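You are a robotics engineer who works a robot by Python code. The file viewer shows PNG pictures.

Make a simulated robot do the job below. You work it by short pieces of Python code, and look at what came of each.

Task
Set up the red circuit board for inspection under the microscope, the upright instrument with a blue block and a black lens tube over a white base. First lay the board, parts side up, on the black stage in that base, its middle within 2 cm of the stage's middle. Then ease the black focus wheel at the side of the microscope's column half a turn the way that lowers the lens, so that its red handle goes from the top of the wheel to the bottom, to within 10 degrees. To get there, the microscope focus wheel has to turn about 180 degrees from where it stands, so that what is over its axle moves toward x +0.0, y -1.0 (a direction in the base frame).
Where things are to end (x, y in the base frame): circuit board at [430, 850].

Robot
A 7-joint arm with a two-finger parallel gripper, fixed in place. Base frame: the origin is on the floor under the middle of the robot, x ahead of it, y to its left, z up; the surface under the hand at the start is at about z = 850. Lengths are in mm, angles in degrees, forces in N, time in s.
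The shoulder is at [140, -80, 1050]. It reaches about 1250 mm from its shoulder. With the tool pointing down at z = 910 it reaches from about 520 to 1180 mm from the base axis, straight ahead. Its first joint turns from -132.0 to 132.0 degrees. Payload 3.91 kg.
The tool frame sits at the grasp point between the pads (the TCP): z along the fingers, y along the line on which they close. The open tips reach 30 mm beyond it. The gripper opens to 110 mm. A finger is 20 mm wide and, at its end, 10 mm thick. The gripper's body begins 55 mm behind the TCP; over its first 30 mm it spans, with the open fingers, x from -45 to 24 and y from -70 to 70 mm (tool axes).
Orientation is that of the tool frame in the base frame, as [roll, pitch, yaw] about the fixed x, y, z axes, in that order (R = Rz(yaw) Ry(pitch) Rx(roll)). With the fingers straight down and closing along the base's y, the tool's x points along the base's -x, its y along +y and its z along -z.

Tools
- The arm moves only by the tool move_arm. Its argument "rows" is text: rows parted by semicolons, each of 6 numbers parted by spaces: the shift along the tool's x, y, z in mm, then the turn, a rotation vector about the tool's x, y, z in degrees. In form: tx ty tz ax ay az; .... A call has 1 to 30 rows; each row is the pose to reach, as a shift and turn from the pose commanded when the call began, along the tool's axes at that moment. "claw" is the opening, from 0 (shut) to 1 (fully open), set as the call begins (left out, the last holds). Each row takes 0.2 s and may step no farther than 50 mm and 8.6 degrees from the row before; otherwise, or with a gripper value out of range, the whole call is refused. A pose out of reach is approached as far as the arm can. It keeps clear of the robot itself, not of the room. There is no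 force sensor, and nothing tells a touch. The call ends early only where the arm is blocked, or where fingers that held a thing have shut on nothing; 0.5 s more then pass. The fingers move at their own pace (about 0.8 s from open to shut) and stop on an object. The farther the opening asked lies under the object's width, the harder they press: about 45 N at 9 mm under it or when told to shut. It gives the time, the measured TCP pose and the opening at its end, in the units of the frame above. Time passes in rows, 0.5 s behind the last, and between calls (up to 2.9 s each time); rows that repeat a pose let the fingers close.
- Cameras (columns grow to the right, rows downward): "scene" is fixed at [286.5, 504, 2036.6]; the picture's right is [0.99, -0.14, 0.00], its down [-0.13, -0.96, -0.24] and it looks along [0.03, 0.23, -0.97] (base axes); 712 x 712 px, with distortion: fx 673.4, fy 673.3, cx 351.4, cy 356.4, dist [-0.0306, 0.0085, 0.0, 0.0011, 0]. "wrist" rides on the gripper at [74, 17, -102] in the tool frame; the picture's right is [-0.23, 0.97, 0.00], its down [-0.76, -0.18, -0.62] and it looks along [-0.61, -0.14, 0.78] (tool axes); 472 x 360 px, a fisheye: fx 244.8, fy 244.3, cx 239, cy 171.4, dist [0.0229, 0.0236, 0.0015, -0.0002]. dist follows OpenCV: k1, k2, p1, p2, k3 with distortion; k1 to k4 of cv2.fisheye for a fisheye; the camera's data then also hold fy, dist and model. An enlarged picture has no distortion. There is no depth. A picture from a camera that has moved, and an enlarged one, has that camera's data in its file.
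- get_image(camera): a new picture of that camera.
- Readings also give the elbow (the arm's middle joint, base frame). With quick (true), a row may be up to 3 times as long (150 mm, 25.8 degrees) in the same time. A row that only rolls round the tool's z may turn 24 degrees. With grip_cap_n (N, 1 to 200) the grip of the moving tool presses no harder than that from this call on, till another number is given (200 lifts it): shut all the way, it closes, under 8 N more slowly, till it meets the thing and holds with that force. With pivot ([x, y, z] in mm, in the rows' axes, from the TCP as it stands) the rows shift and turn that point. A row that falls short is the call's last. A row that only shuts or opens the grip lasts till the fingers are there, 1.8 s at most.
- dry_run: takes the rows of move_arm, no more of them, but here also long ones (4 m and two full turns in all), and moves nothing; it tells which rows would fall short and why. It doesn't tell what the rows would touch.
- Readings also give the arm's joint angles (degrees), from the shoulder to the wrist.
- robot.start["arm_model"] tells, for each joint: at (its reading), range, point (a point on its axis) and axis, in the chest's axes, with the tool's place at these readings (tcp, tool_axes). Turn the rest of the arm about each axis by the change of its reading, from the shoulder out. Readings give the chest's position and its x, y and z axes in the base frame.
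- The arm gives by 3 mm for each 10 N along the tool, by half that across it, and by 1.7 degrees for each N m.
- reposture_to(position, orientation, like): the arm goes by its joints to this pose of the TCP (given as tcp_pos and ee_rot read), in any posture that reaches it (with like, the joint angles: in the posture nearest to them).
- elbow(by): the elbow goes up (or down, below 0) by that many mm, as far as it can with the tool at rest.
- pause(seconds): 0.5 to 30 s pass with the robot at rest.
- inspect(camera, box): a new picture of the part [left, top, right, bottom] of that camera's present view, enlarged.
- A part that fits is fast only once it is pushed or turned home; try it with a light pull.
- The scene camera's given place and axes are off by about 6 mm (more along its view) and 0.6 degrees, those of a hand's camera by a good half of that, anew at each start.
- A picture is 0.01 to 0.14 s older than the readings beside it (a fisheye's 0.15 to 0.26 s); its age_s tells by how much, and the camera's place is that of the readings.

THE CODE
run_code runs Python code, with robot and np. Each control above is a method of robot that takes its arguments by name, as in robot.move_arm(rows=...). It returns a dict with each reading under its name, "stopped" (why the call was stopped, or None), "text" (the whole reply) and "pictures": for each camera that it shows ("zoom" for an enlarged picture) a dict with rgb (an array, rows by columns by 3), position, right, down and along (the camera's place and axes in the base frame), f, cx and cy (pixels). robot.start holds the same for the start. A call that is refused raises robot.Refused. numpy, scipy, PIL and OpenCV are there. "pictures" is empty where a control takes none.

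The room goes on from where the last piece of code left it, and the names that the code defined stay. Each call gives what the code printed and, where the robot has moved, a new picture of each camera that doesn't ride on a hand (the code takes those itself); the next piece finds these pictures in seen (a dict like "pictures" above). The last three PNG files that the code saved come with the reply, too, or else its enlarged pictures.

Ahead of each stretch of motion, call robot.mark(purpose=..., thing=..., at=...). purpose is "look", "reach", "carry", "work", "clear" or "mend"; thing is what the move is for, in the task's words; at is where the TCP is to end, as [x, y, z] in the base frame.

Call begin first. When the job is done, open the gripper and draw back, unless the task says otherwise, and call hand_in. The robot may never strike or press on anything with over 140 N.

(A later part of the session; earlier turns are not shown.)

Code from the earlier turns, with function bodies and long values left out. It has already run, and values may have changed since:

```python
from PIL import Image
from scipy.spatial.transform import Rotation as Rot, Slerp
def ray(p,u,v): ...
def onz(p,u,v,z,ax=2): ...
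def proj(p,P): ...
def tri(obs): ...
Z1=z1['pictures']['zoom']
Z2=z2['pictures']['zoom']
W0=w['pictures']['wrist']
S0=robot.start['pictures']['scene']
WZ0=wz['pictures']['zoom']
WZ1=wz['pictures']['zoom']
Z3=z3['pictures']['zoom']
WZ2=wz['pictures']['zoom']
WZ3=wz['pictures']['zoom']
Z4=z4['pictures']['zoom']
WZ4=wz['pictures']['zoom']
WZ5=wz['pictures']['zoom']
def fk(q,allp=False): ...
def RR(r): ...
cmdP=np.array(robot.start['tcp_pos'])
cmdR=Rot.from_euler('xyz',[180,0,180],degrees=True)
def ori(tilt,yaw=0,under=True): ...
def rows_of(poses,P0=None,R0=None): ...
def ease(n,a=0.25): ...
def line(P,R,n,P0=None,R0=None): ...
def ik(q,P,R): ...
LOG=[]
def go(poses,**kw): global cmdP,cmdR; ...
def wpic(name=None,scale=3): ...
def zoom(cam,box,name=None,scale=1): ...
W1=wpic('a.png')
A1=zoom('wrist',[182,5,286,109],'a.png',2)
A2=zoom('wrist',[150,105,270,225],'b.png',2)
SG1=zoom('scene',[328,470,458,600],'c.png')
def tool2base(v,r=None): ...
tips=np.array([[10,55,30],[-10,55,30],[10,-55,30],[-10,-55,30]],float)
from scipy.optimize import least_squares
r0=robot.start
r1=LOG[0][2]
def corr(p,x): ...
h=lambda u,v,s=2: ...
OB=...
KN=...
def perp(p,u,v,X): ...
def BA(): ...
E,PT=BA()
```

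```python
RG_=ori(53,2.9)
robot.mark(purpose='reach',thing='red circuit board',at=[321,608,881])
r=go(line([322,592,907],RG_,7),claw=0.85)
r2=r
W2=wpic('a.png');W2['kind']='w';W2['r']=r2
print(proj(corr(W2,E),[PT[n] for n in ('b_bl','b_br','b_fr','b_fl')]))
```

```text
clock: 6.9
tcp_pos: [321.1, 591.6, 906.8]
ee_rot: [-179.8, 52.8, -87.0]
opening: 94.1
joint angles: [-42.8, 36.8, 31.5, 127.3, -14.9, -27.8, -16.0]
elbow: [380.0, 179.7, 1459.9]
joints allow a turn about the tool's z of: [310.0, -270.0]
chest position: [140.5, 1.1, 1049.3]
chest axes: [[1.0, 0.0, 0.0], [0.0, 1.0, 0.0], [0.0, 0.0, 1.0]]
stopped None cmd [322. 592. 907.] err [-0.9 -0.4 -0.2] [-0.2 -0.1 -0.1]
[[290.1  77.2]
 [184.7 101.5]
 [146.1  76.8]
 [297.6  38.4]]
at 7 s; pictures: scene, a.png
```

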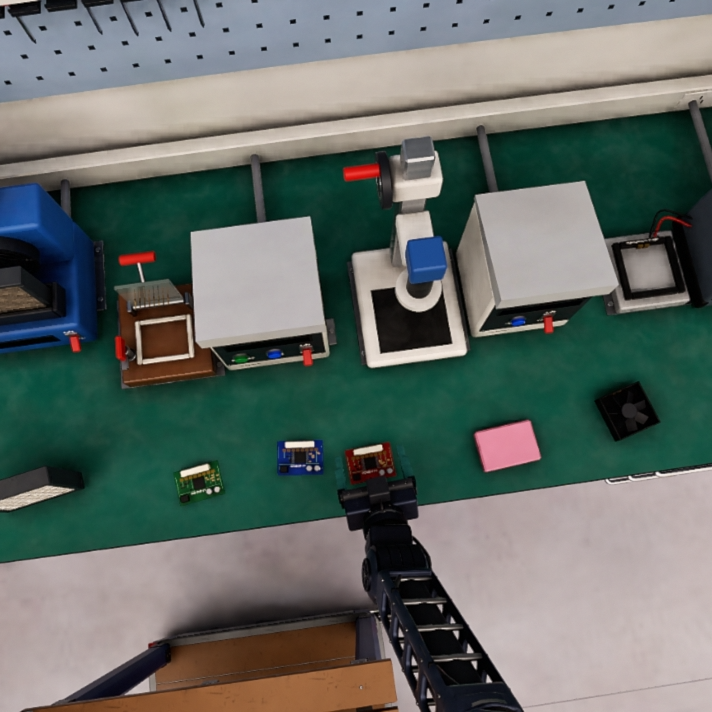

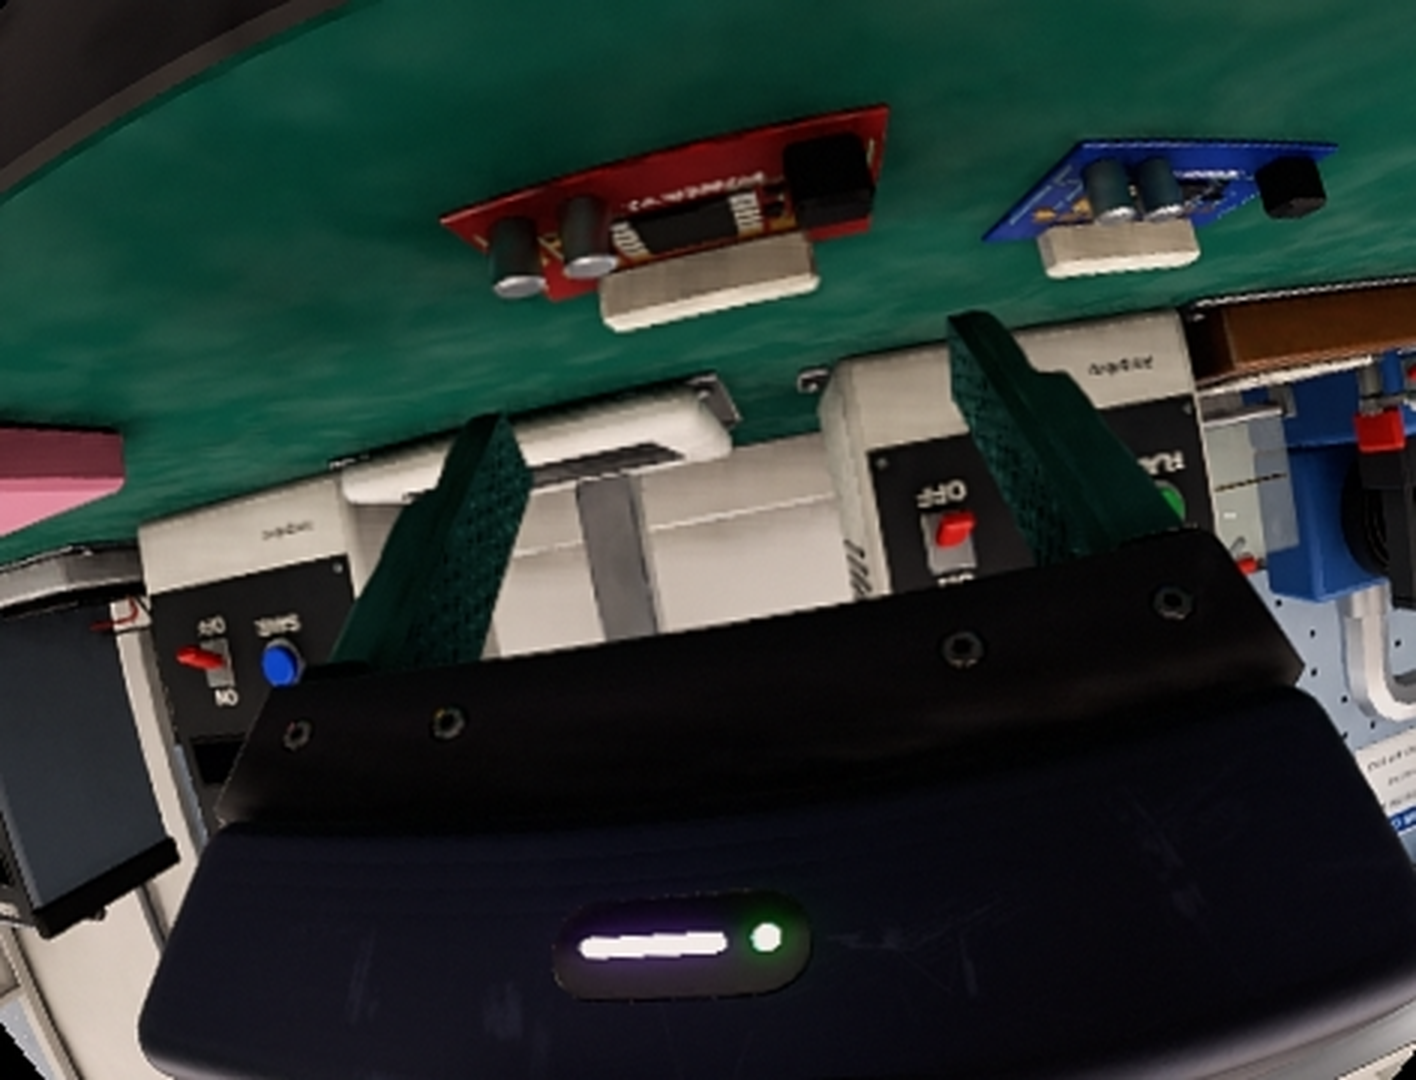

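```python
B1=zoom('wrist',[138,0,338,200],'a.png',3);B1['kind']='w'
SG2=zoom('scene',[320,415,440,535],'b.png');SG2['kind']='s'
B2=zoom('wrist',[160,110,250,200],'c.png',2);B2['kind']='w'
print(onz(corr(W2,E),*h(585,645,3),850,1))
```

```text
[434.6 850.  971.7]
at 7 s; pictures: a.png, b.png, c.png
```

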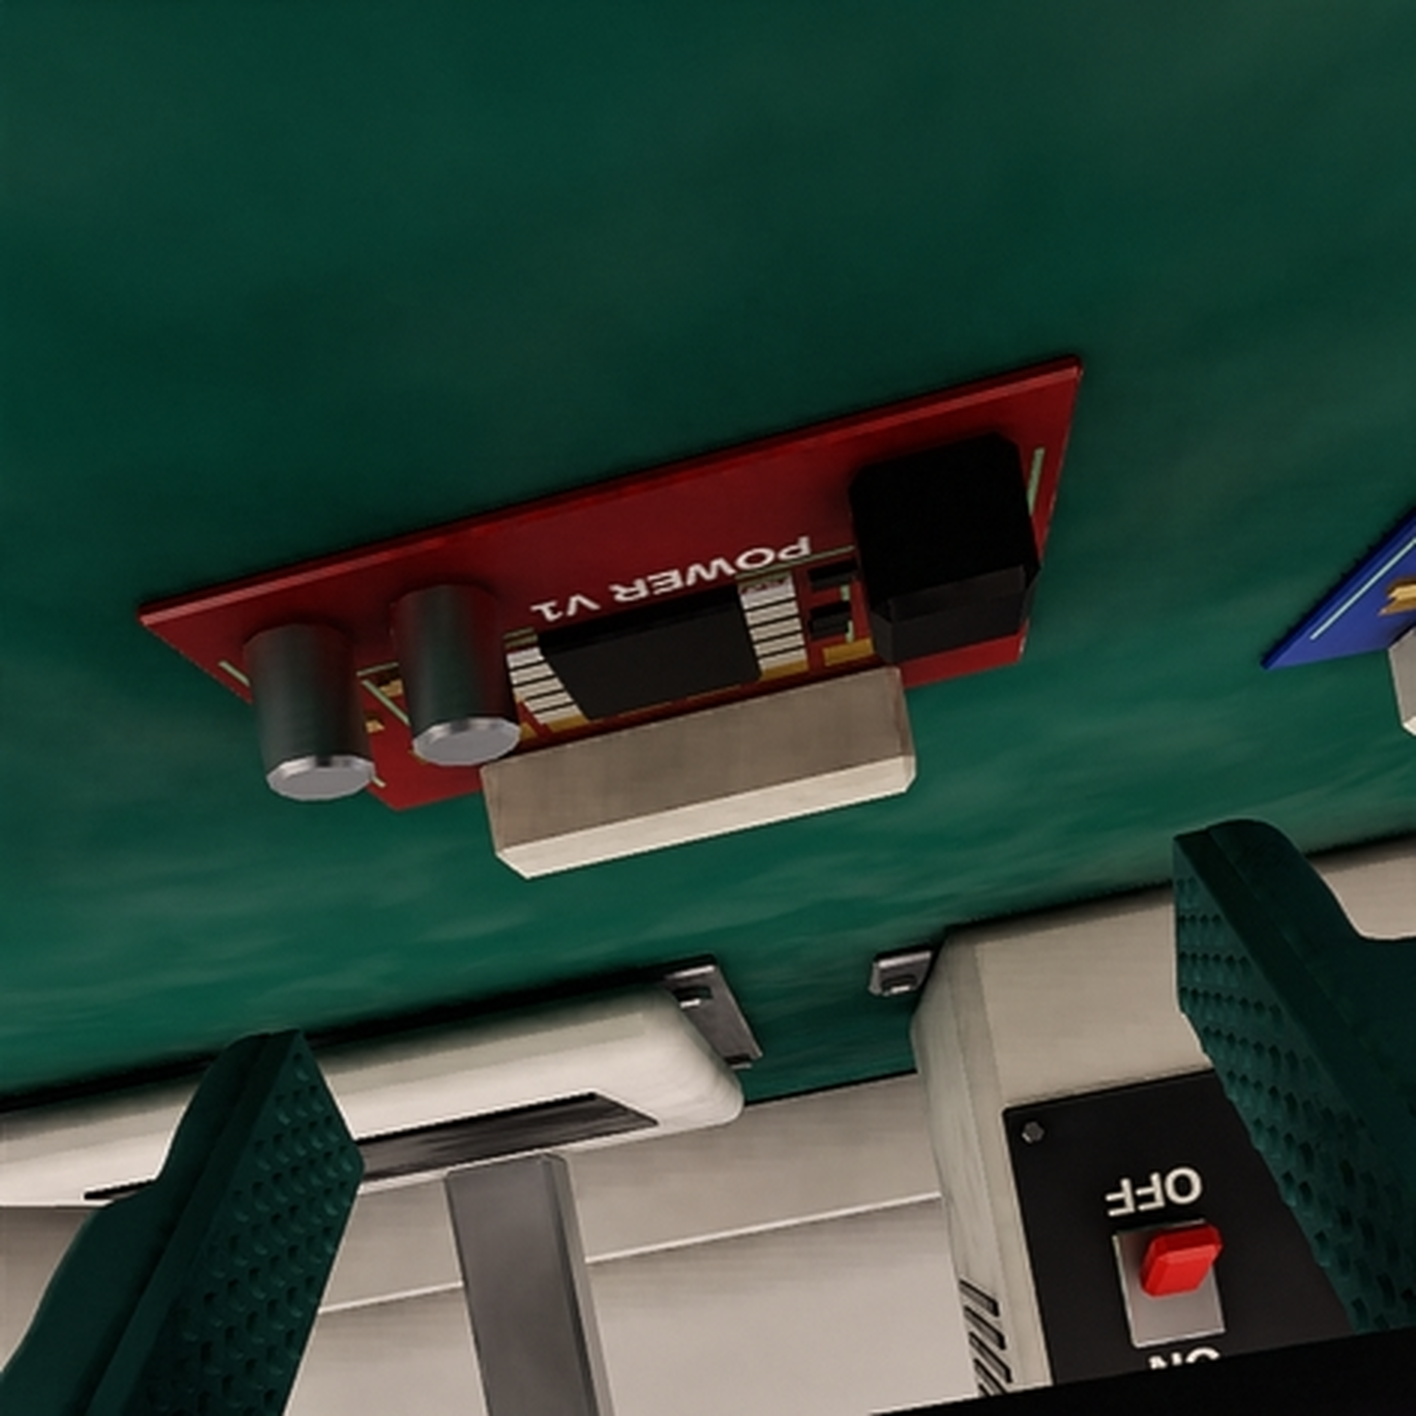

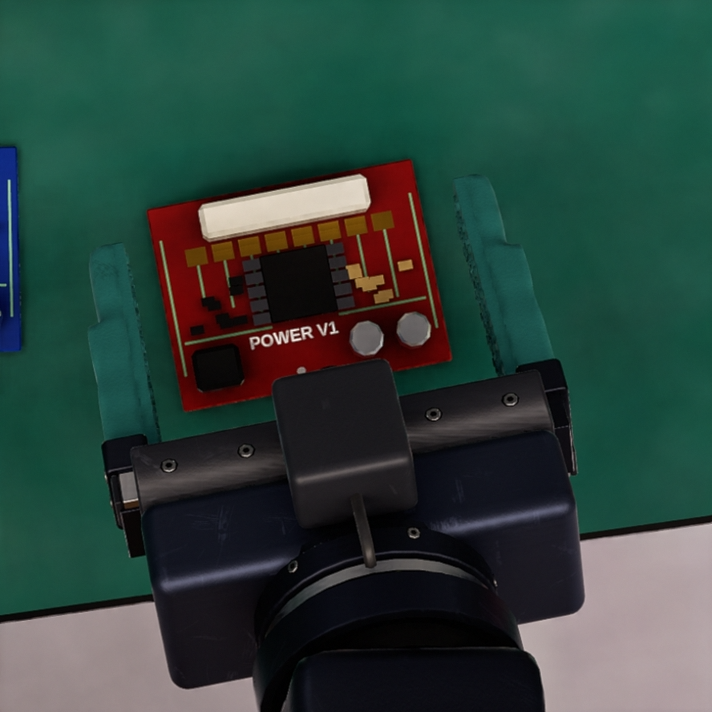

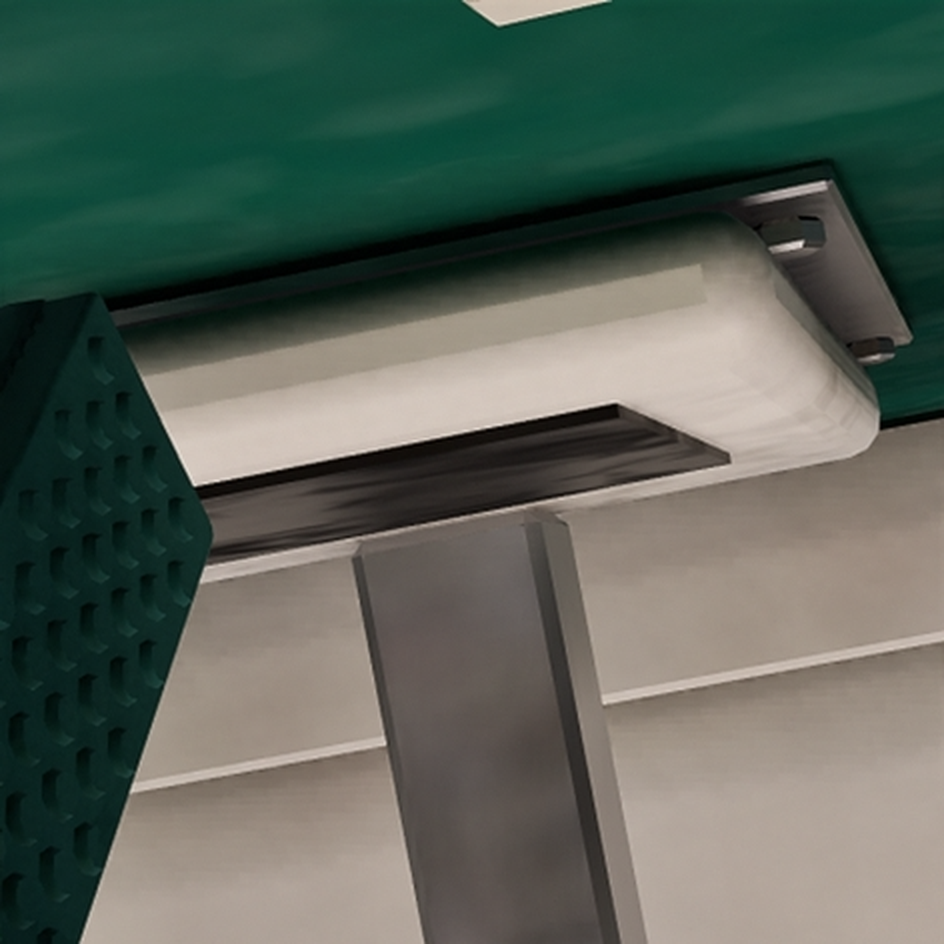

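```python
OB['b_bl'].append((B1,*h(1021,661,3)));OB['b_br'].append((B1,*h(393,811,3)));OB['b_fr'].append((B1,*h(139,621,3)));OB['b_fl'].append((B1,*h(1082,372,3)))
OB['cap1'].append((B1,*h(467,744,3)));OB['cap2'].append((B1,*h(321,781,3)))
OB['s_fl']=[(Z1,274,639),(WZ3,194,185),(A2,*h(624,296)),(B2,*h(620,418))]
OB['s_bl'].append((B2,*h(731,462)));OB['s_fr'].append((B1,*h(86,1201,3)))
OB['cL']=[(Z2,243,267),(A1,*h(706,667))];OB['cR']=[(Z2,441,231),(A1,*h(381,747))]
KN+= [(B1,*h(1174,838,3),tool2base([9.5,47,29.5],r2),.8),(B1,*h(1178,1005,3),tool2base([-9.5,47,29.5],r2),.8),(B1,*h(299,1030,3),tool2base([9.5,-47,29.5],r2),.8),(B1,*h(365,1163,3),tool2base([-9.5,-47,29.5],r2),.8),
(SG2,123,242,tool2base([-9.5,47,29.5],r2),.8),(SG2,455,178,tool2base([-9.5,-47,29.5],r2),.8)]
E,PT=BA()
print('tips',tri([(corr(B1,E),*h(1178,1005,3)),(corr(SG2,E),123,242)]),tool2base([-9.5,47,29.5],r2),tri([(corr(B1,E),*h(365,1163,3)),(corr(SG2,E),455,178)]),tool2base([-9.5,-47,29.5],r2))
for uv,s in (((1174,838),47),((299,1030),-47)):
    X=tool2base([10,s,30],r2);print(X,onz(corr(B1,E),*h(*uv,3),X[1],1))
SC=np.mean([PT[n] for n in ('s_fl','s_fr','s_bl','s_br')],0);BC=np.mean([PT[n] for n in ('b_fl','b_fr','b_bl','b_br')],0);print(SC,BC)
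c4=corr(Z4,E)
print('ring top centre', onz(c4,378,488,SC[1],1), onz(c4,378,488,SC[0],0),'lower front',onz(c4,388,631,SC[1]-36,1))
```

```text
cost 13.709532404190305 [-2.61, 0.54, 8.76, 0.31, -0.45, 0.08, -1.16, 0.22, -2.8, 0.07, -0.14, 0.22]
b_bl [280.1 631.2 851.9] [0.4 0.6 0.7]
b_br [359.1 635.1 852.3] [0.5 0.7 0.7]
b_fr [361.9 576.1 852.1] [0.5 0.6 0.7]
b_fl [283.1 572.  852.1] [0.4 0.6 0.7]
cap1 [337.9 584.6 864.7] [0.4 0.6 0.6]
cap2 [351.8 585.1 865. ] [0.4 0.6 0.6]
s_fl [364.5 788.9 877.8] [0.5 0.9 0.8]
s_fr [493.5 788.5 877.9] [0.7 1.  1. ]
s_bl [364.5 907.5 877.6] [0.7 1.3 0.9]
s_br [493.4 907.5 878.1] [0.9 1.4 1.5]
hend [ 329.9  962.2 1205.6] [1.3 2.  2.1]
cL [295.5 624.  864.5] [0.5 0.7 1.1]
cR [344.  626.1 864.8] [0.5 0.7 1.1]
tips (array([272.5, 618.4, 896.6]), [0.3, 0.3]) [272.7 618.5 896.4] (array([367.6, 623.6, 896.1]), [0.2, 0.2]) [366.6 623.1 896.6]
[273.3 607.1 880.6] [273.1 607.1 880.9]
[367.2 611.8 880.8] [367.9 611.8 881.3]
[429.  848.1 877.8] [321.  603.6 852.1]
ring top centre [ 428.8  848.1 1032.6] [ 429.   848.4 1031.7] lower front [ 426.7  812.1 1021.4]
at 7 s; pictures: none, as the robot has not moved
```

```python
GP=np.array([321.0,608.0,880.2])
robot.mark(purpose='reach',thing='red circuit board',at=GP.tolist())
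r=go(line(GP,RG_,4))
r=go([(GP,RG_)],claw=0.0,grip_cap_n=25);r3=r
W3=wpic('a.png');W3['kind']='w'
SG3=zoom('scene',[320,415,440,535],'b.png');SG3['kind']='s'
```

```text
clock: 8.1
tcp_pos: [320.9, 606.0, 880.7]
ee_rot: [-179.9, 52.9, -86.9]
opening: 94.1
joint angles: [-44.9, 40.2, 29.8, 125.3, -14.0, -29.3, -17.5]
elbow: [390.5, 203.9, 1436.9]
joints allow a turn about the tool's z of: [310.0, -270.0]
chest position: [140.5, 1.1, 1049.3]
chest axes: [[1.0, 0.0, 0.0], [0.0, 1.0, 0.0], [0.0, 0.0, 1.0]]
stopped None cmd [321.  608.  880.2] err [-0.1 -2.   0.5] [-0.1 -0.1  0.1]
clock: 10.7
tcp_pos: [320.7, 606.5, 880.2]
ee_rot: [-179.9, 52.9, -87.0]
opening: 49.1
joint angles: [-45.0, 40.2, 29.8, 125.3, -13.9, -29.4, -17.5]
elbow: [390.5, 203.9, 1436.9]
joints allow a turn about the tool's z of: [310.0, -270.0]
chest position: [140.5, 1.1, 1049.3]
chest axes: [[1.0, 0.0, 0.0], [0.0, 1.0, 0.0], [0.0, 0.0, 1.0]]
stopped None cmd [321.  608.  880.2] err [-0.3 -1.5  0. ] [-0.1 -0.1  0. ]
at 11 s; pictures: scene, a.png, b.png
```

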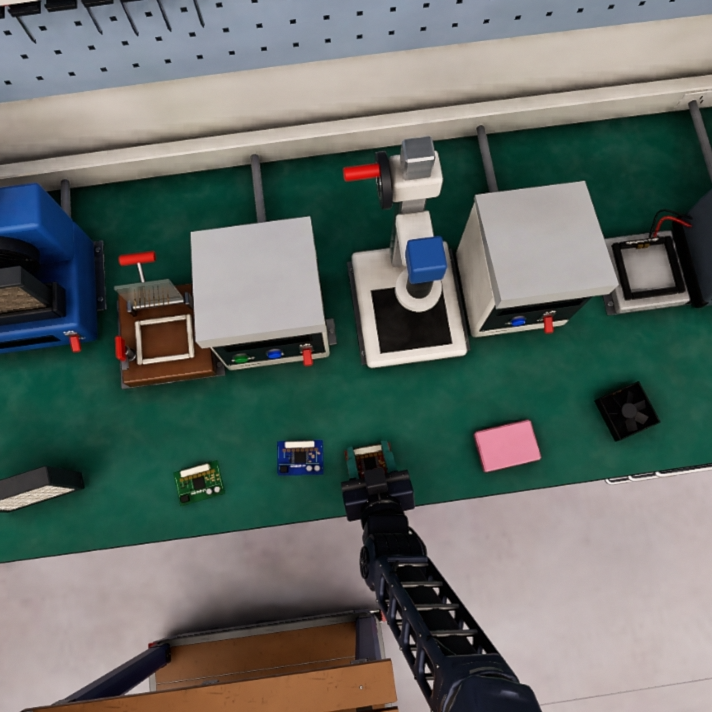

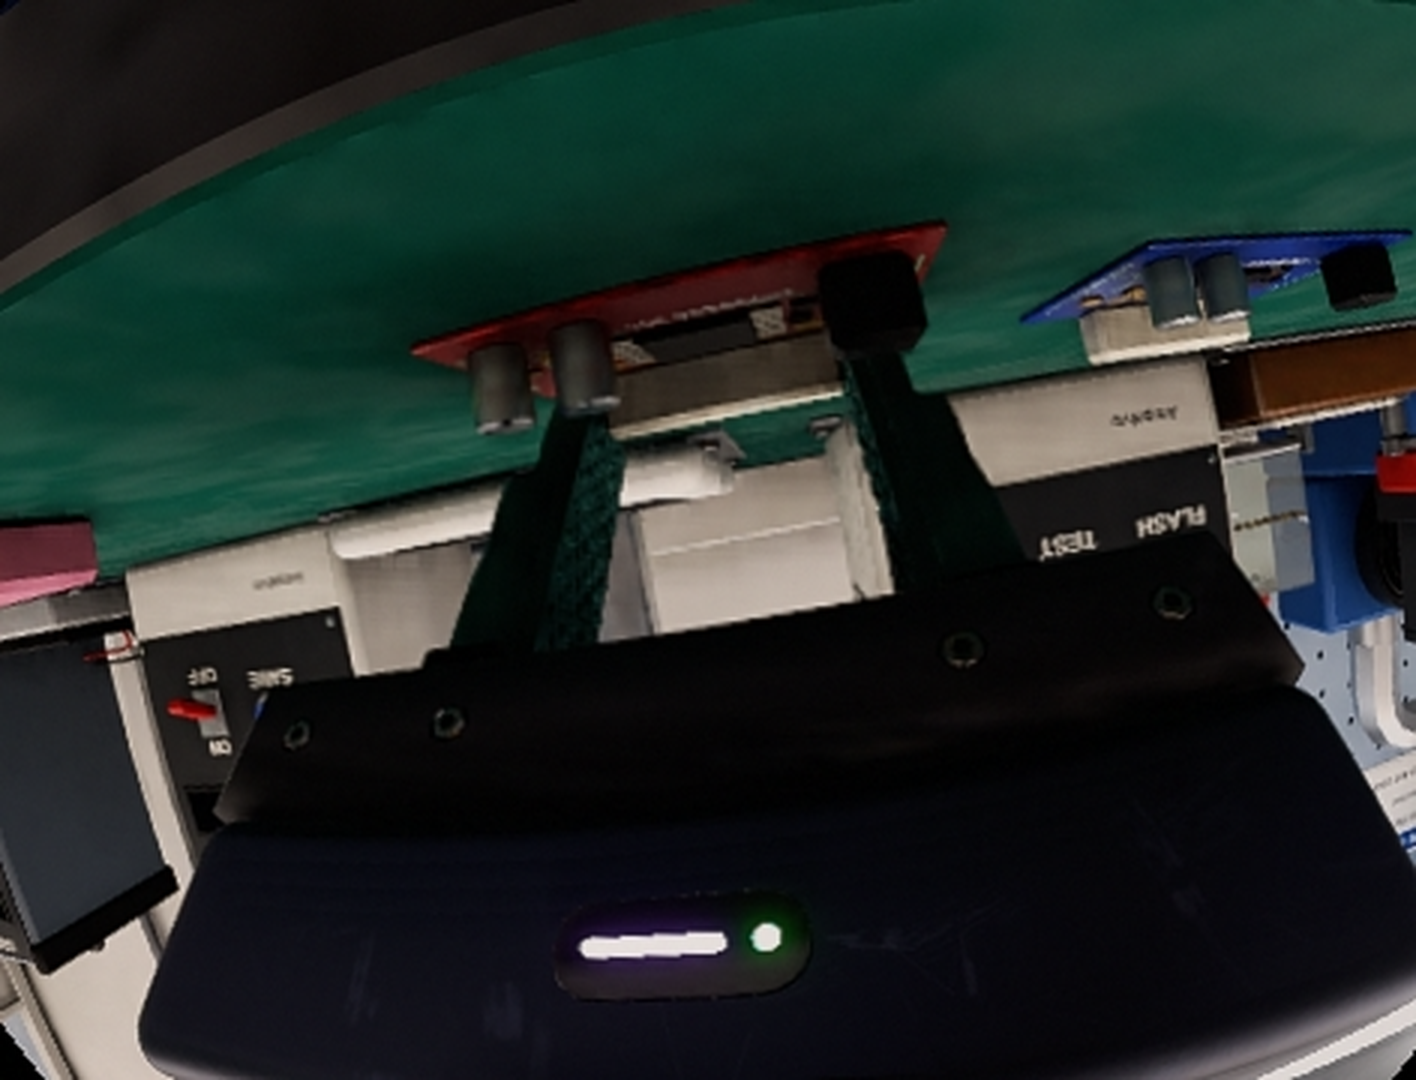

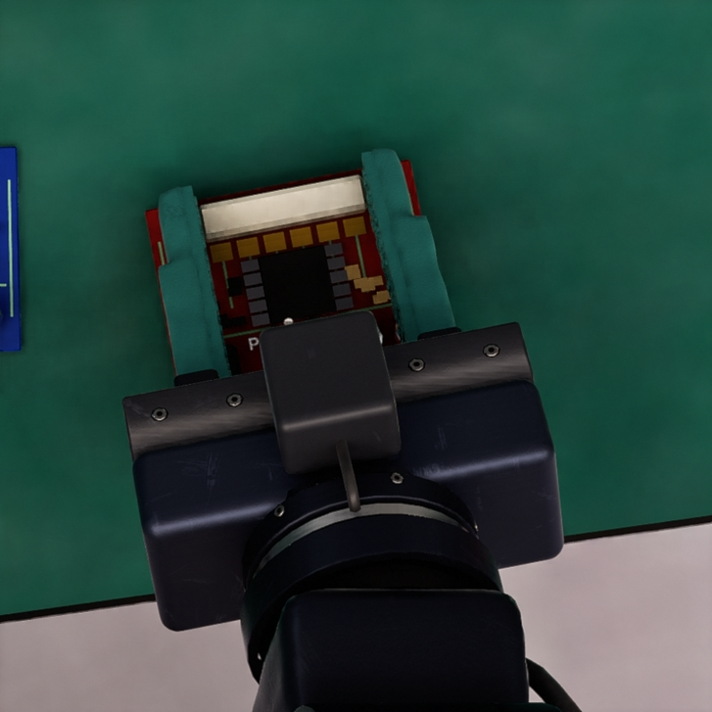

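```python
from math import comb
def bez(ctrl,R,n,a=0.25,rs=(0,1),P0=None,R0=None):
    P0=cmdP if P0 is None else P0;R0=cmdR if R0 is None else R0
    C=np.array([P0]+list(ctrl),float);k=len(C)-1;t=np.linspace(0,1,1001)
    B=sum(comb(k,i)*np.outer(t**i*(1-t)**(k-i),C[i]) for i in range(k+1))
    s=np.r_[0,np.cumsum(np.linalg.norm(np.diff(B,axis=0),axis=1))];s/=s[-1]
    sl=Slerp([0,1],Rot.concatenate([R0,R]))
    return [(np.array([np.interp(e,s,B[:,j]) for j in range(3)]),sl(float(np.clip((e-rs[0])/(rs[1]-rs[0]),0,1)))) for e in ease(n,a)]
RP=ori(53,0)
ps=bez([[321,608,945],[429,630,930],[429,775,923]],RP,12)
print(robot.dry_run(rows=rows_of(ps))['text'])
robot.mark(purpose='carry',thing='red circuit board',at=[429,852,908])
r=go(ps);r4=r
W4=wpic('a.png');W4['kind']='w'
SG4=zoom('scene',[335,250,515,430],'b.png');SG4['kind']='s'
```

```text
every row is in reach
clock: 13.5
tcp_pos: [428.8, 775.4, 922.9]
ee_rot: [180.0, 53.2, -89.7]
opening: 49.1
joint angles: [-45.0, 48.2, 31.5, 98.2, -18.3, -9.9, -13.8]
elbow: [428.1, 237.8, 1382.0]
joints allow a turn about the tool's z of: [330.0, -290.0]
chest position: [140.5, 1.2, 1049.3]
chest axes: [[1.0, 0.0, -0.0001], [0.0, 1.0, 0.0], [0.0001, 0.0, 1.0]]
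stopped None cmd [429. 775. 923.] err [-0.2  0.4 -0.1] [0.2 0.  0.3]
at 14 s; pictures: scene, a.png, b.png
```

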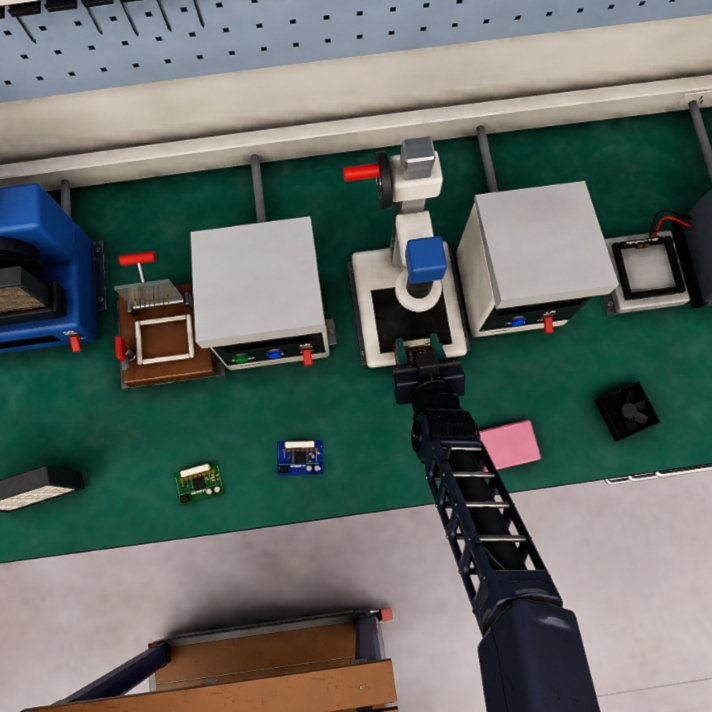

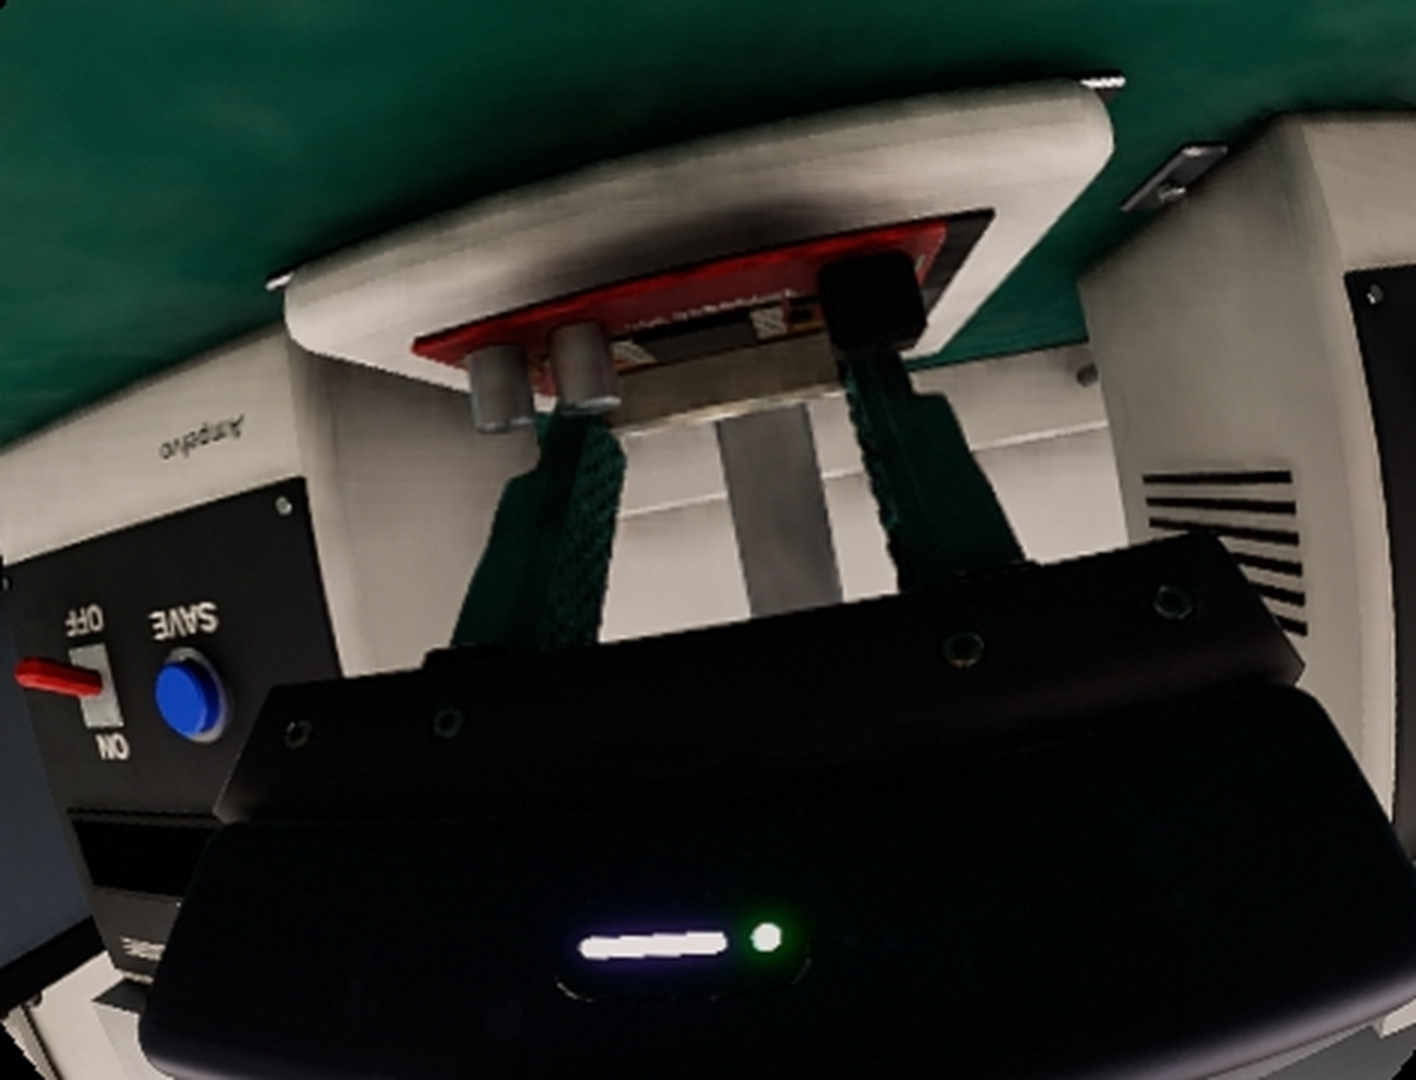

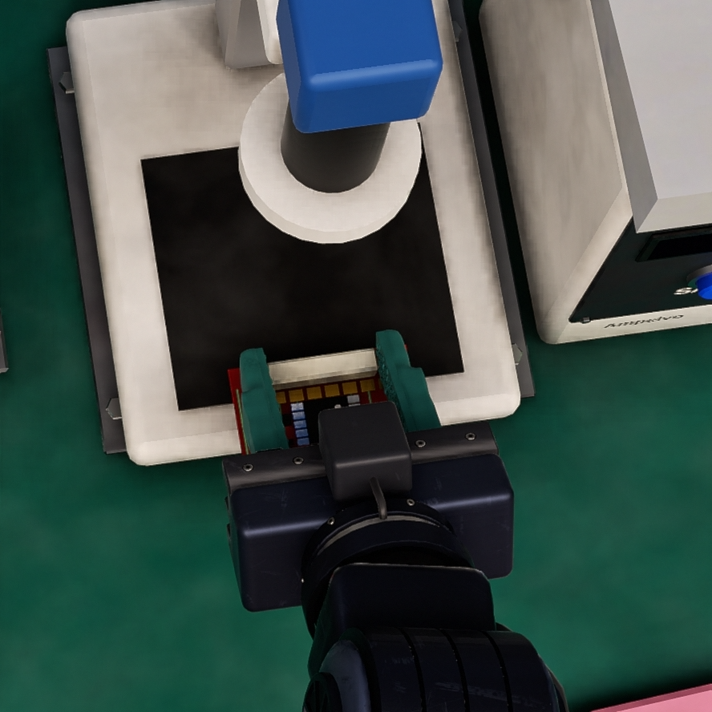

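```python
def on_tool_x(p,u,v,r,xt):
    o,d=ray(corr(p,E),u,v);Ri=RR(r).inv();o=Ri.apply(o-np.array(r['tcp_pos']));d=Ri.apply(d);return o+d*(xt-o[0])/d[0]
def tri_tool(obs):
    A=np.zeros((3,3));b=np.zeros(3)
    for p,u,v,r in obs:
        o,d=ray(corr(p,E),u,v);Ri=RR(r).inv();o=Ri.apply(o-np.array(r['tcp_pos']));d=Ri.apply(d)
        M=np.eye(3)-np.outer(d,d);A+=M;b+=M@o
    return np.linalg.solve(A,b)
PP=np.array([429,851.5,907.6])
for nm,uv,xt in (('box front',(362,404),-45),('box rear',(368,463),-45),('flange',(385,522),-36),('housing',(408,565),-36),('housing',(408,565),-45)):
    t=on_tool_x(SG4,*uv,r4,xt);print(nm,t,PP+RP.apply(t))
t=tri_tool([(SG1,409,495,r1),(SG2,412,648,r2),(SG3,400,590,r3),(SG4,408,565,r4)]);print('housing tri',t,PP+RP.apply(t))
t=tri_tool([(SG1,343,318,r1),(SG2,348,458,r2),(SG3,333,410,r3),(SG4,368,463,r4)]);print('box rear tri',t,PP+RP.apply(t))
print('stage fl',onz(corr(W4,E),*h(994,216,3),788.8,1),'hidden from',onz(corr(W4,E),*h(780,612,3),848,1))
print(onz(corr(W1,E),*h(610,640,3),848,1),onz(corr(W1,E),*h(610,640,3),827,1))
```

```text
box front [-45.   -0.2 -63.5] [429.2 827.9 981.8]
box rear [-45.    4.5 -99.5] [ 424.5  799.1 1003.4]
flange [ -36.     3.  -124.7] [ 426.   773.6 1011.4]
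housing [ -36.    -0.6 -150.2] [ 429.6  753.2 1026.8]
housing [ -45.     1.4 -159.8] [ 427.6  751.  1039.7]
housing tri [ -17.8   -5.9 -130.9] [ 434.9  757.7 1000.6]
box rear tri [-25.4  -0.1 -74.8] [429.1 807.1 972.9]
stage fl [365.8 788.8 878.2] hidden from [428.8 848.  958. ]
[439.9 848.  989.2] [434.3 827.  989.9]
at 14 s; pictures: none, as the robot has not moved
```

```python
PP=np.array([429,851.5,907.8])
robot.mark(purpose='carry',thing='red circuit board',at=PP.tolist())
r=go(bez([[429,835,917],[429,851.5,917],PP],RP,7));r5=r
W5=wpic('a.png');W5['kind']='w'
C5=zoom('wrist',[110,85,190,165],'b.png',2)
C6=zoom('wrist',[260,35,340,115],'c.png',2)
```

```text
clock: 15.4
tcp_pos: [428.1, 850.9, 907.1]
ee_rot: [180.0, 53.2, -89.7]
opening: 49.1
joint angles: [-50.4, 54.2, 29.6, 86.3, -17.6, -5.0, -13.9]
elbow: [417.4, 288.2, 1335.4]
joints allow a turn about the tool's z of: [330.0, -290.0]
chest position: [140.5, 1.2, 1049.3]
chest axes: [[1.0, 0.0, -0.0001], [0.0, 1.0, -0.0001], [0.0001, 0.0001, 1.0]]
stopped None cmd [429.  851.5 907.8] err [-0.9 -0.6 -0.7] [0.2 0.  0.3]
at 15 s; pictures: scene, a.png, b.png, c.png
```

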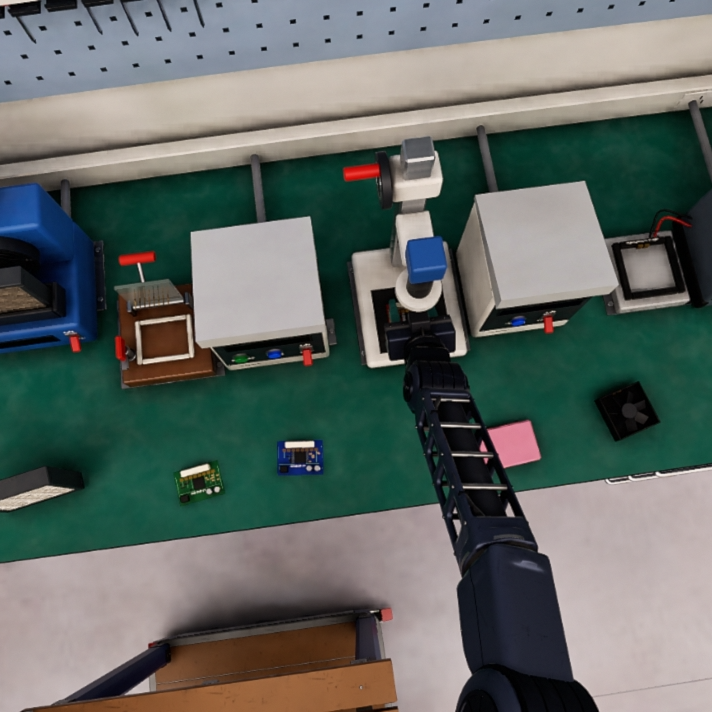

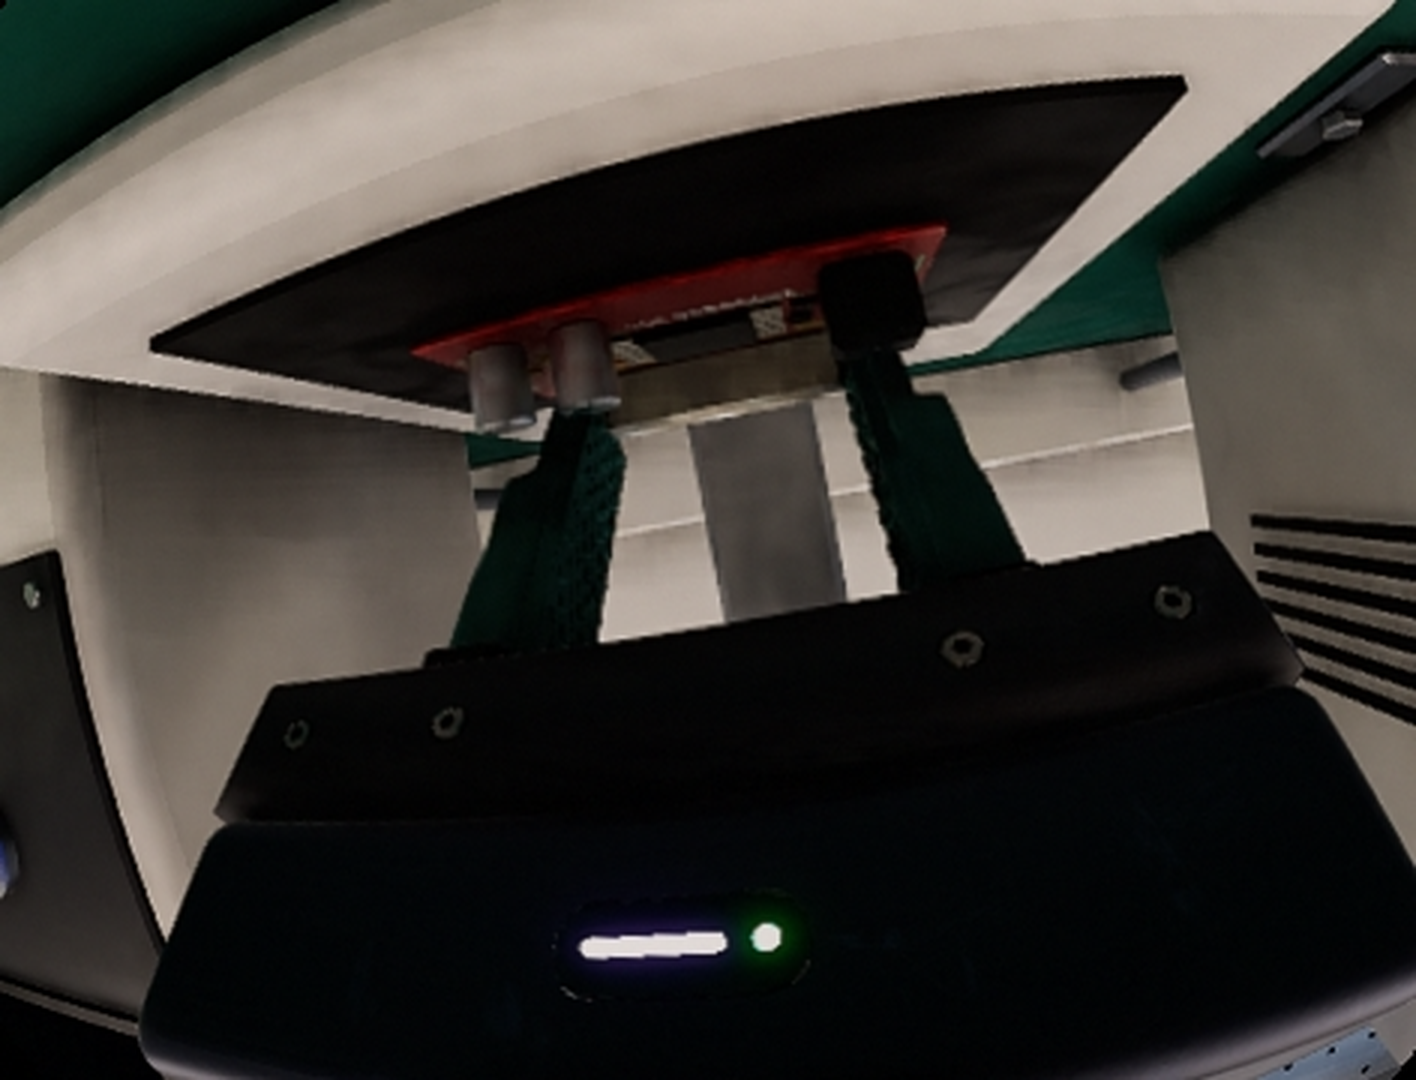

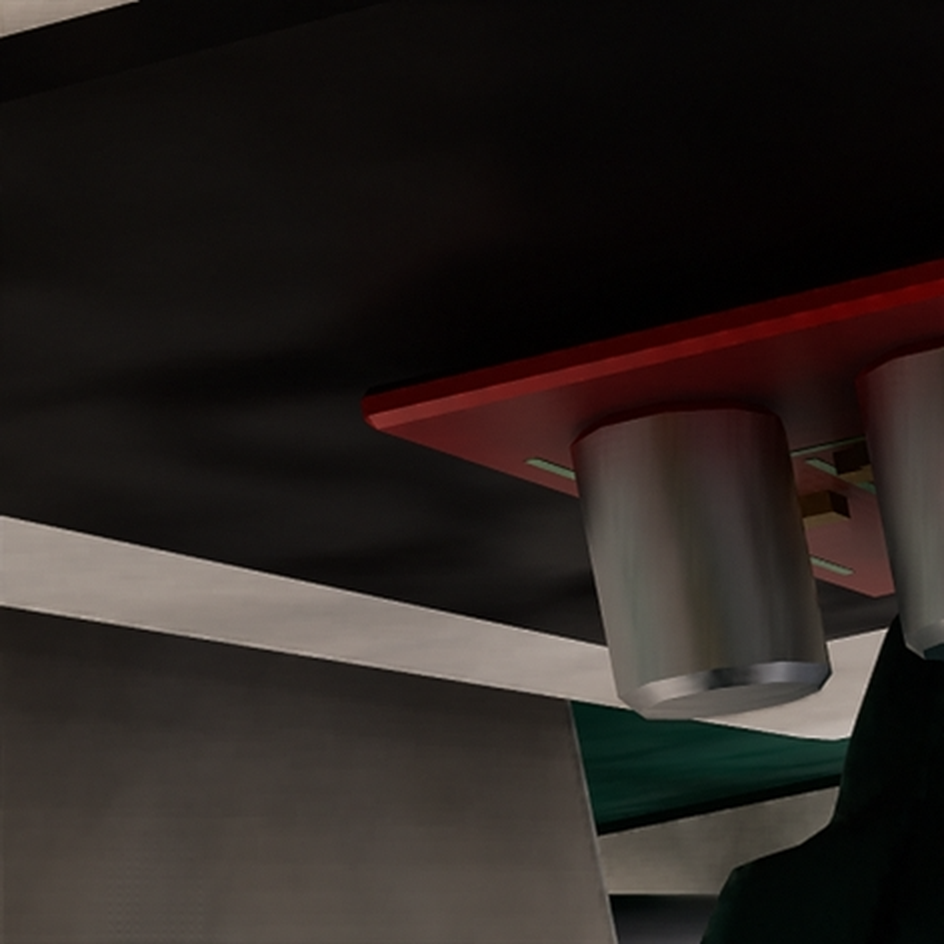

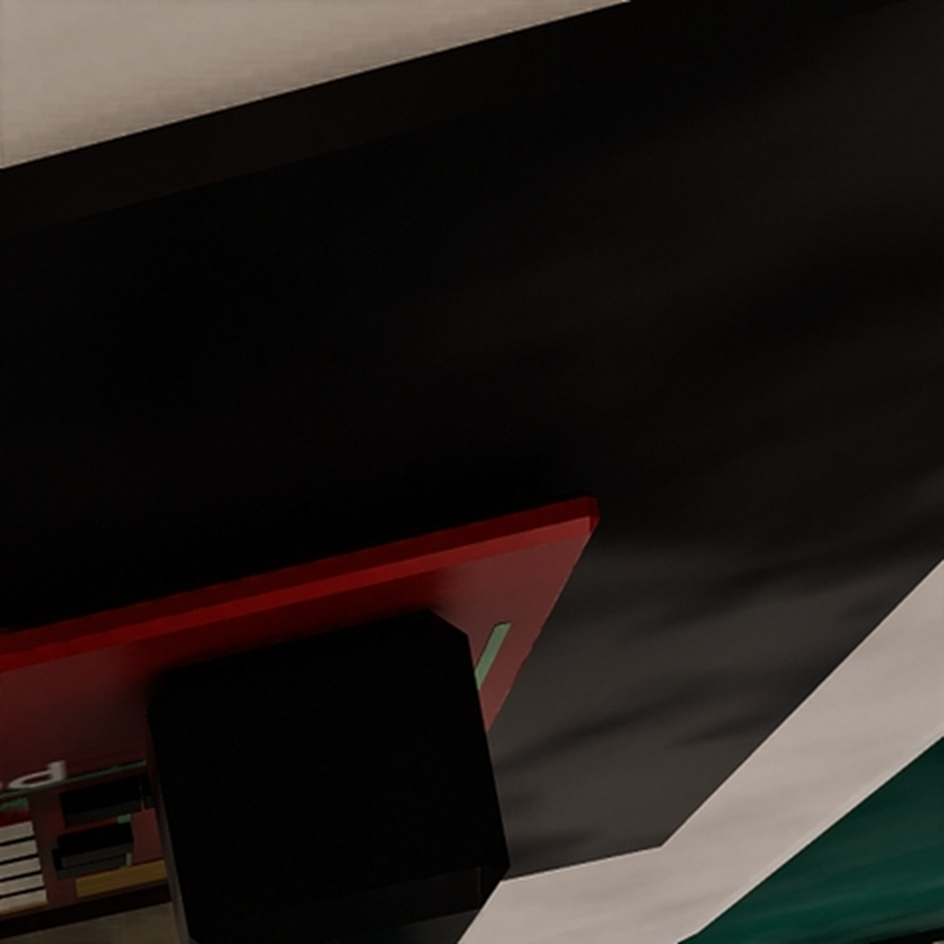

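```python
c5=corr(W5,E)
print('stage front',onz(c5,*h(1187,90,3),788.8,1),onz(c5,*h(151,351,3),788.8,1))
print('board front (z=879.4)',onz(c5,*h(946,233,3),879.4),onz(c5,*h(414,353,3),879.4))
c3=corr(Z3,E);hz=PT['hend'][2]
print('handle',onz(c3,57,293,hz),onz(c3,262,268,hz),onz(c3,150,241,hz),onz(c3,160,322,hz))
for z in (1168,1172,1176):
    a,b=onz(c3,272,156,z),onz(c3,310,501,z);print(z,a,b,(a+b)/2)
print('blue',onz(corr(Z4,E),425,285,848,1),onz(corr(Z4,E),325,380,1170),'box',onz(corr(S0,E),326,329,796,1),onz(corr(S0,E),310,217,1080))
def wori(tilt,lean=15):
    return Rot.from_euler('x',tilt,degrees=True)*Rot.from_euler('y',-lean,degrees=True)*Rot.from_euler('xyz',[180,0,180],degrees=True)
print(np.round(wori(35).as_matrix().T,2).tolist())
AX=np.array([349,962.2,1172.]);RH=33.5
def wpose(psi,back=0,t0=35,t1=75):
    R=wori(t0+(t1-t0)*psi/180);Hc=AX+RH*np.array([0,-np.sin(np.radians(psi)),np.cos(np.radians(psi))])
    return Hc-R.apply([0,0,8+back]),R
BOX={'ring':([392,811,1010],[466,885,1034]),'head':([403,821,1030],[455,945,1178]),'col':([392,930,1140],[466,995,1205]),'coltop':([409,942,870],[449,985,1245]),'wheel':([375,917,1127],[392,1008,1217]),'lbox':([80,790,850],[275,975,1090]),'rbox':([535,790,850],[730,975,1090])}
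def grid(lo,hi): return np.array(np.meshgrid(*[np.linspace(a,b,5) for a,b in zip(lo,hi)])).reshape(3,-1).T
def hand(op): return np.vstack([grid([-10,op/2,-55],[10,op/2+14,30]),grid([-10,-op/2-14,-55],[10,-op/2,30]),grid([-24,-66,-105],[24,66,-55]),grid([-45,-18,-100],[-20,18,-55]),grid([-42,-42,-245],[42,42,-105]),grid([55,0,-122],[95,35,-85])])
def clear(ps,op):
    out={}
    for i,(P,R) in enumerate(ps):
        X=P+R.apply(hand(op))
        for n,(lo,hi) in BOX.items():
            d=np.linalg.norm(np.maximum(0,np.maximum(np.array(lo)-X,X-np.array(hi))),axis=1).min()
            if n not in out or d<out[n][0]: out[n]=(round(float(d)),i)
    return out
Pp,Rp=wpose(0,65)
ps=bez([[429,760,975],[420,690,1010],[345,740,1260],Pp],Rp,19,a=0.25,rs=(0.17,1))
print(Pp,clear(ps,66));print(robot.dry_run(rows=rows_of(ps))['text'])
pv=[(cmdP,cmdR)]+ps
for a,b in zip(pv,pv[1:]): print(b[0],round(np.linalg.norm(b[0]-a[0])),round(np.degrees((b[1]*a[1].inv()).magnitude()),1))
arc=[wpose(a) for a in np.linspace(0,180,10)]
print(clear(arc,20),clear(arc[-1:],50));print(robot.dry_run(rows=rows_of(ps+arc))['text'])
```

```text
stage front [365.7 788.8 876.8] [489.1 788.8 876.9]
board front (z=879.4) [387.9 819.6 879.4] [465.6 818.3 879.4]
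handle [ 329.9  962.1 1205.6] [ 377.3  961.8 1205.6] [ 352.8  972.2 1205.6] [ 352.3  951.6 1205.6]
1168 [ 388.3 1012.  1168. ] [ 384.   920.9 1168. ] [ 386.1  966.4 1168. ]
1172 [ 387.8 1009.6 1172. ] [ 383.5  919.  1172. ] [ 385.7  964.3 1172. ]
1176 [ 387.3 1007.3 1176. ] [ 383.1  917.  1176. ] [ 385.2  962.2 1176. ]
blue [ 427.3  848.  1170.5] [ 401.   828.3 1170. ] box [ 276.8  796.  1047.6] [ 275.1  967.1 1080. ]
[[-0.97, 0.15, -0.21], [0.0, 0.82, 0.57], [0.26, 0.55, -0.79]]
[ 330.1  921.8 1263.3] {'ring': (13, 2), 'head': (25, 12), 'col': (52, 18), 'coltop': (63, 17), 'wheel': (29, 18), 'lbox': (76, 9), 'rbox': (40, 0)}
every row is in reach
[429.  849.8 909. ] 2 0.0
[429.  842.5 914.3] 9 0.0
[428.7 826.9 925.8] 19 0.0
[427.4 804.1 943.9] 29 0.0
[424.1 779.7 968.2] 35 1.8
[418.3 760.5 997.1] 35 7.6
[ 410.5  748.8 1029.3] 35 7.6
[ 401.4  744.5 1063. ] 35 7.6
[ 391.5  746.8 1096.7] 35 7.6
[ 381.5  754.7 1129.4] 35 7.6
[ 371.5  767.6 1160.6] 35 7.6
[ 361.8  785.3 1189.5] 35 7.6
[ 352.7  807.5 1215.1] 35 7.6
[ 344.5  834.2 1236.5] 35 7.6
[ 337.7  864.3 1252.1] 35 7.4
[ 333.3  891.9 1260.1] 29 6.2
[ 331.1  910.8 1262.7] 19 4.1
[ 330.3  919.7 1263.2] 9 1.9
[ 330.1  921.8 1263.3] 2 0.4
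{'ring': (68, 9), 'head': (27, 9), 'col': (28, 9), 'coltop': (44, 0), 'wheel': (11, 9), 'lbox': (24, 9), 'rbox': (166, 9)} {'ring': (68, 0), 'head': (27, 0), 'col': (28, 0), 'coltop': (45, 0), 'wheel': (11, 0), 'lbox': (24, 0), 'rbox': (166, 0)}
every row is in reach
at 15 s; pictures: scene
```

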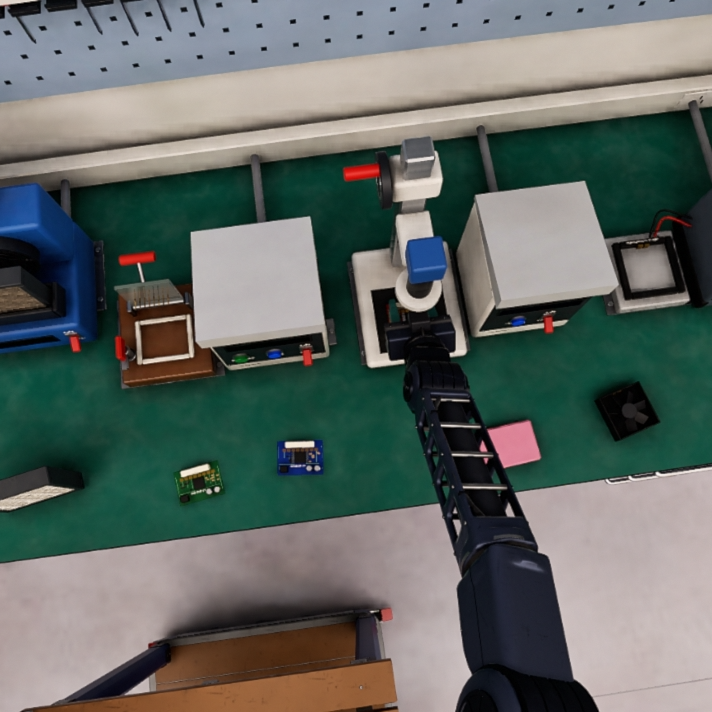

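```python
robot.mark(purpose='clear',thing='red circuit board',at=cmdP.tolist())
r=go([(cmdP,cmdR)],claw=0.6)
if r['opening']>58:
    ps=bez([[429,755,972],[415,685,1005],[338,735,1260],Pp],Rp,19,a=0.25,rs=(0.17,1))
    print(clear(ps,66))
    robot.mark(purpose='reach',thing='red handle of the microscope focus wheel',at=[347,958,1212])
    r=go(ps);r6=r
    W6=wpic('a.png');W6['kind']='w'
    SG6=zoom('scene',[335,240,475,380],'b.png');SG6['kind']='s'
```

```text
clock: 15.9
tcp_pos: [428.1, 851.0, 906.9]
ee_rot: [180.0, 53.2, -89.7]
opening: 66.2
joint angles: [-50.4, 54.3, 29.6, 86.3, -17.6, -5.1, -13.9]
elbow: [417.7, 290.4, 1334.4]
joints allow a turn about the tool's z of: [330.0, -290.0]
chest position: [140.5, 1.2, 1049.3]
chest axes: [[1.0, 0.0, -0.0001], [0.0, 1.0, 0.0], [0.0001, 0.0, 1.0]]
stopped None cmd [429.  851.5 907.8] err [-0.9 -0.5 -0.9] [0.2 0.  0.3]
{'ring': (13, 0), 'head': (29, 12), 'col': (52, 18), 'coltop': (63, 18), 'wheel': (29, 18), 'lbox': (71, 9), 'rbox': (40, 0)}
clock: 20.2
tcp_pos: [330.2, 922.1, 1262.2]
ee_rot: [144.1, 12.0, 171.3]
opening: 66.2
joint angles: [-93.6, 44.5, -27.9, 52.0, 13.8, 50.0, 78.8]
elbow: [137.6, 326.0, 1409.3]
joints allow a turn about the tool's z of: [110.0, -270.0]
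chest position: [140.5, 1.2, 1049.3]
chest axes: [[1.0, 0.0, 0.0], [0.0, 1.0, -0.0001], [0.0, 0.0001, 1.0]]
stopped None cmd [ 330.1  921.8 1263.3] err [ 0.1  0.3 -1.1] [-0.   0.2  0. ]
at 20 s; pictures: scene, a.png, b.png
```

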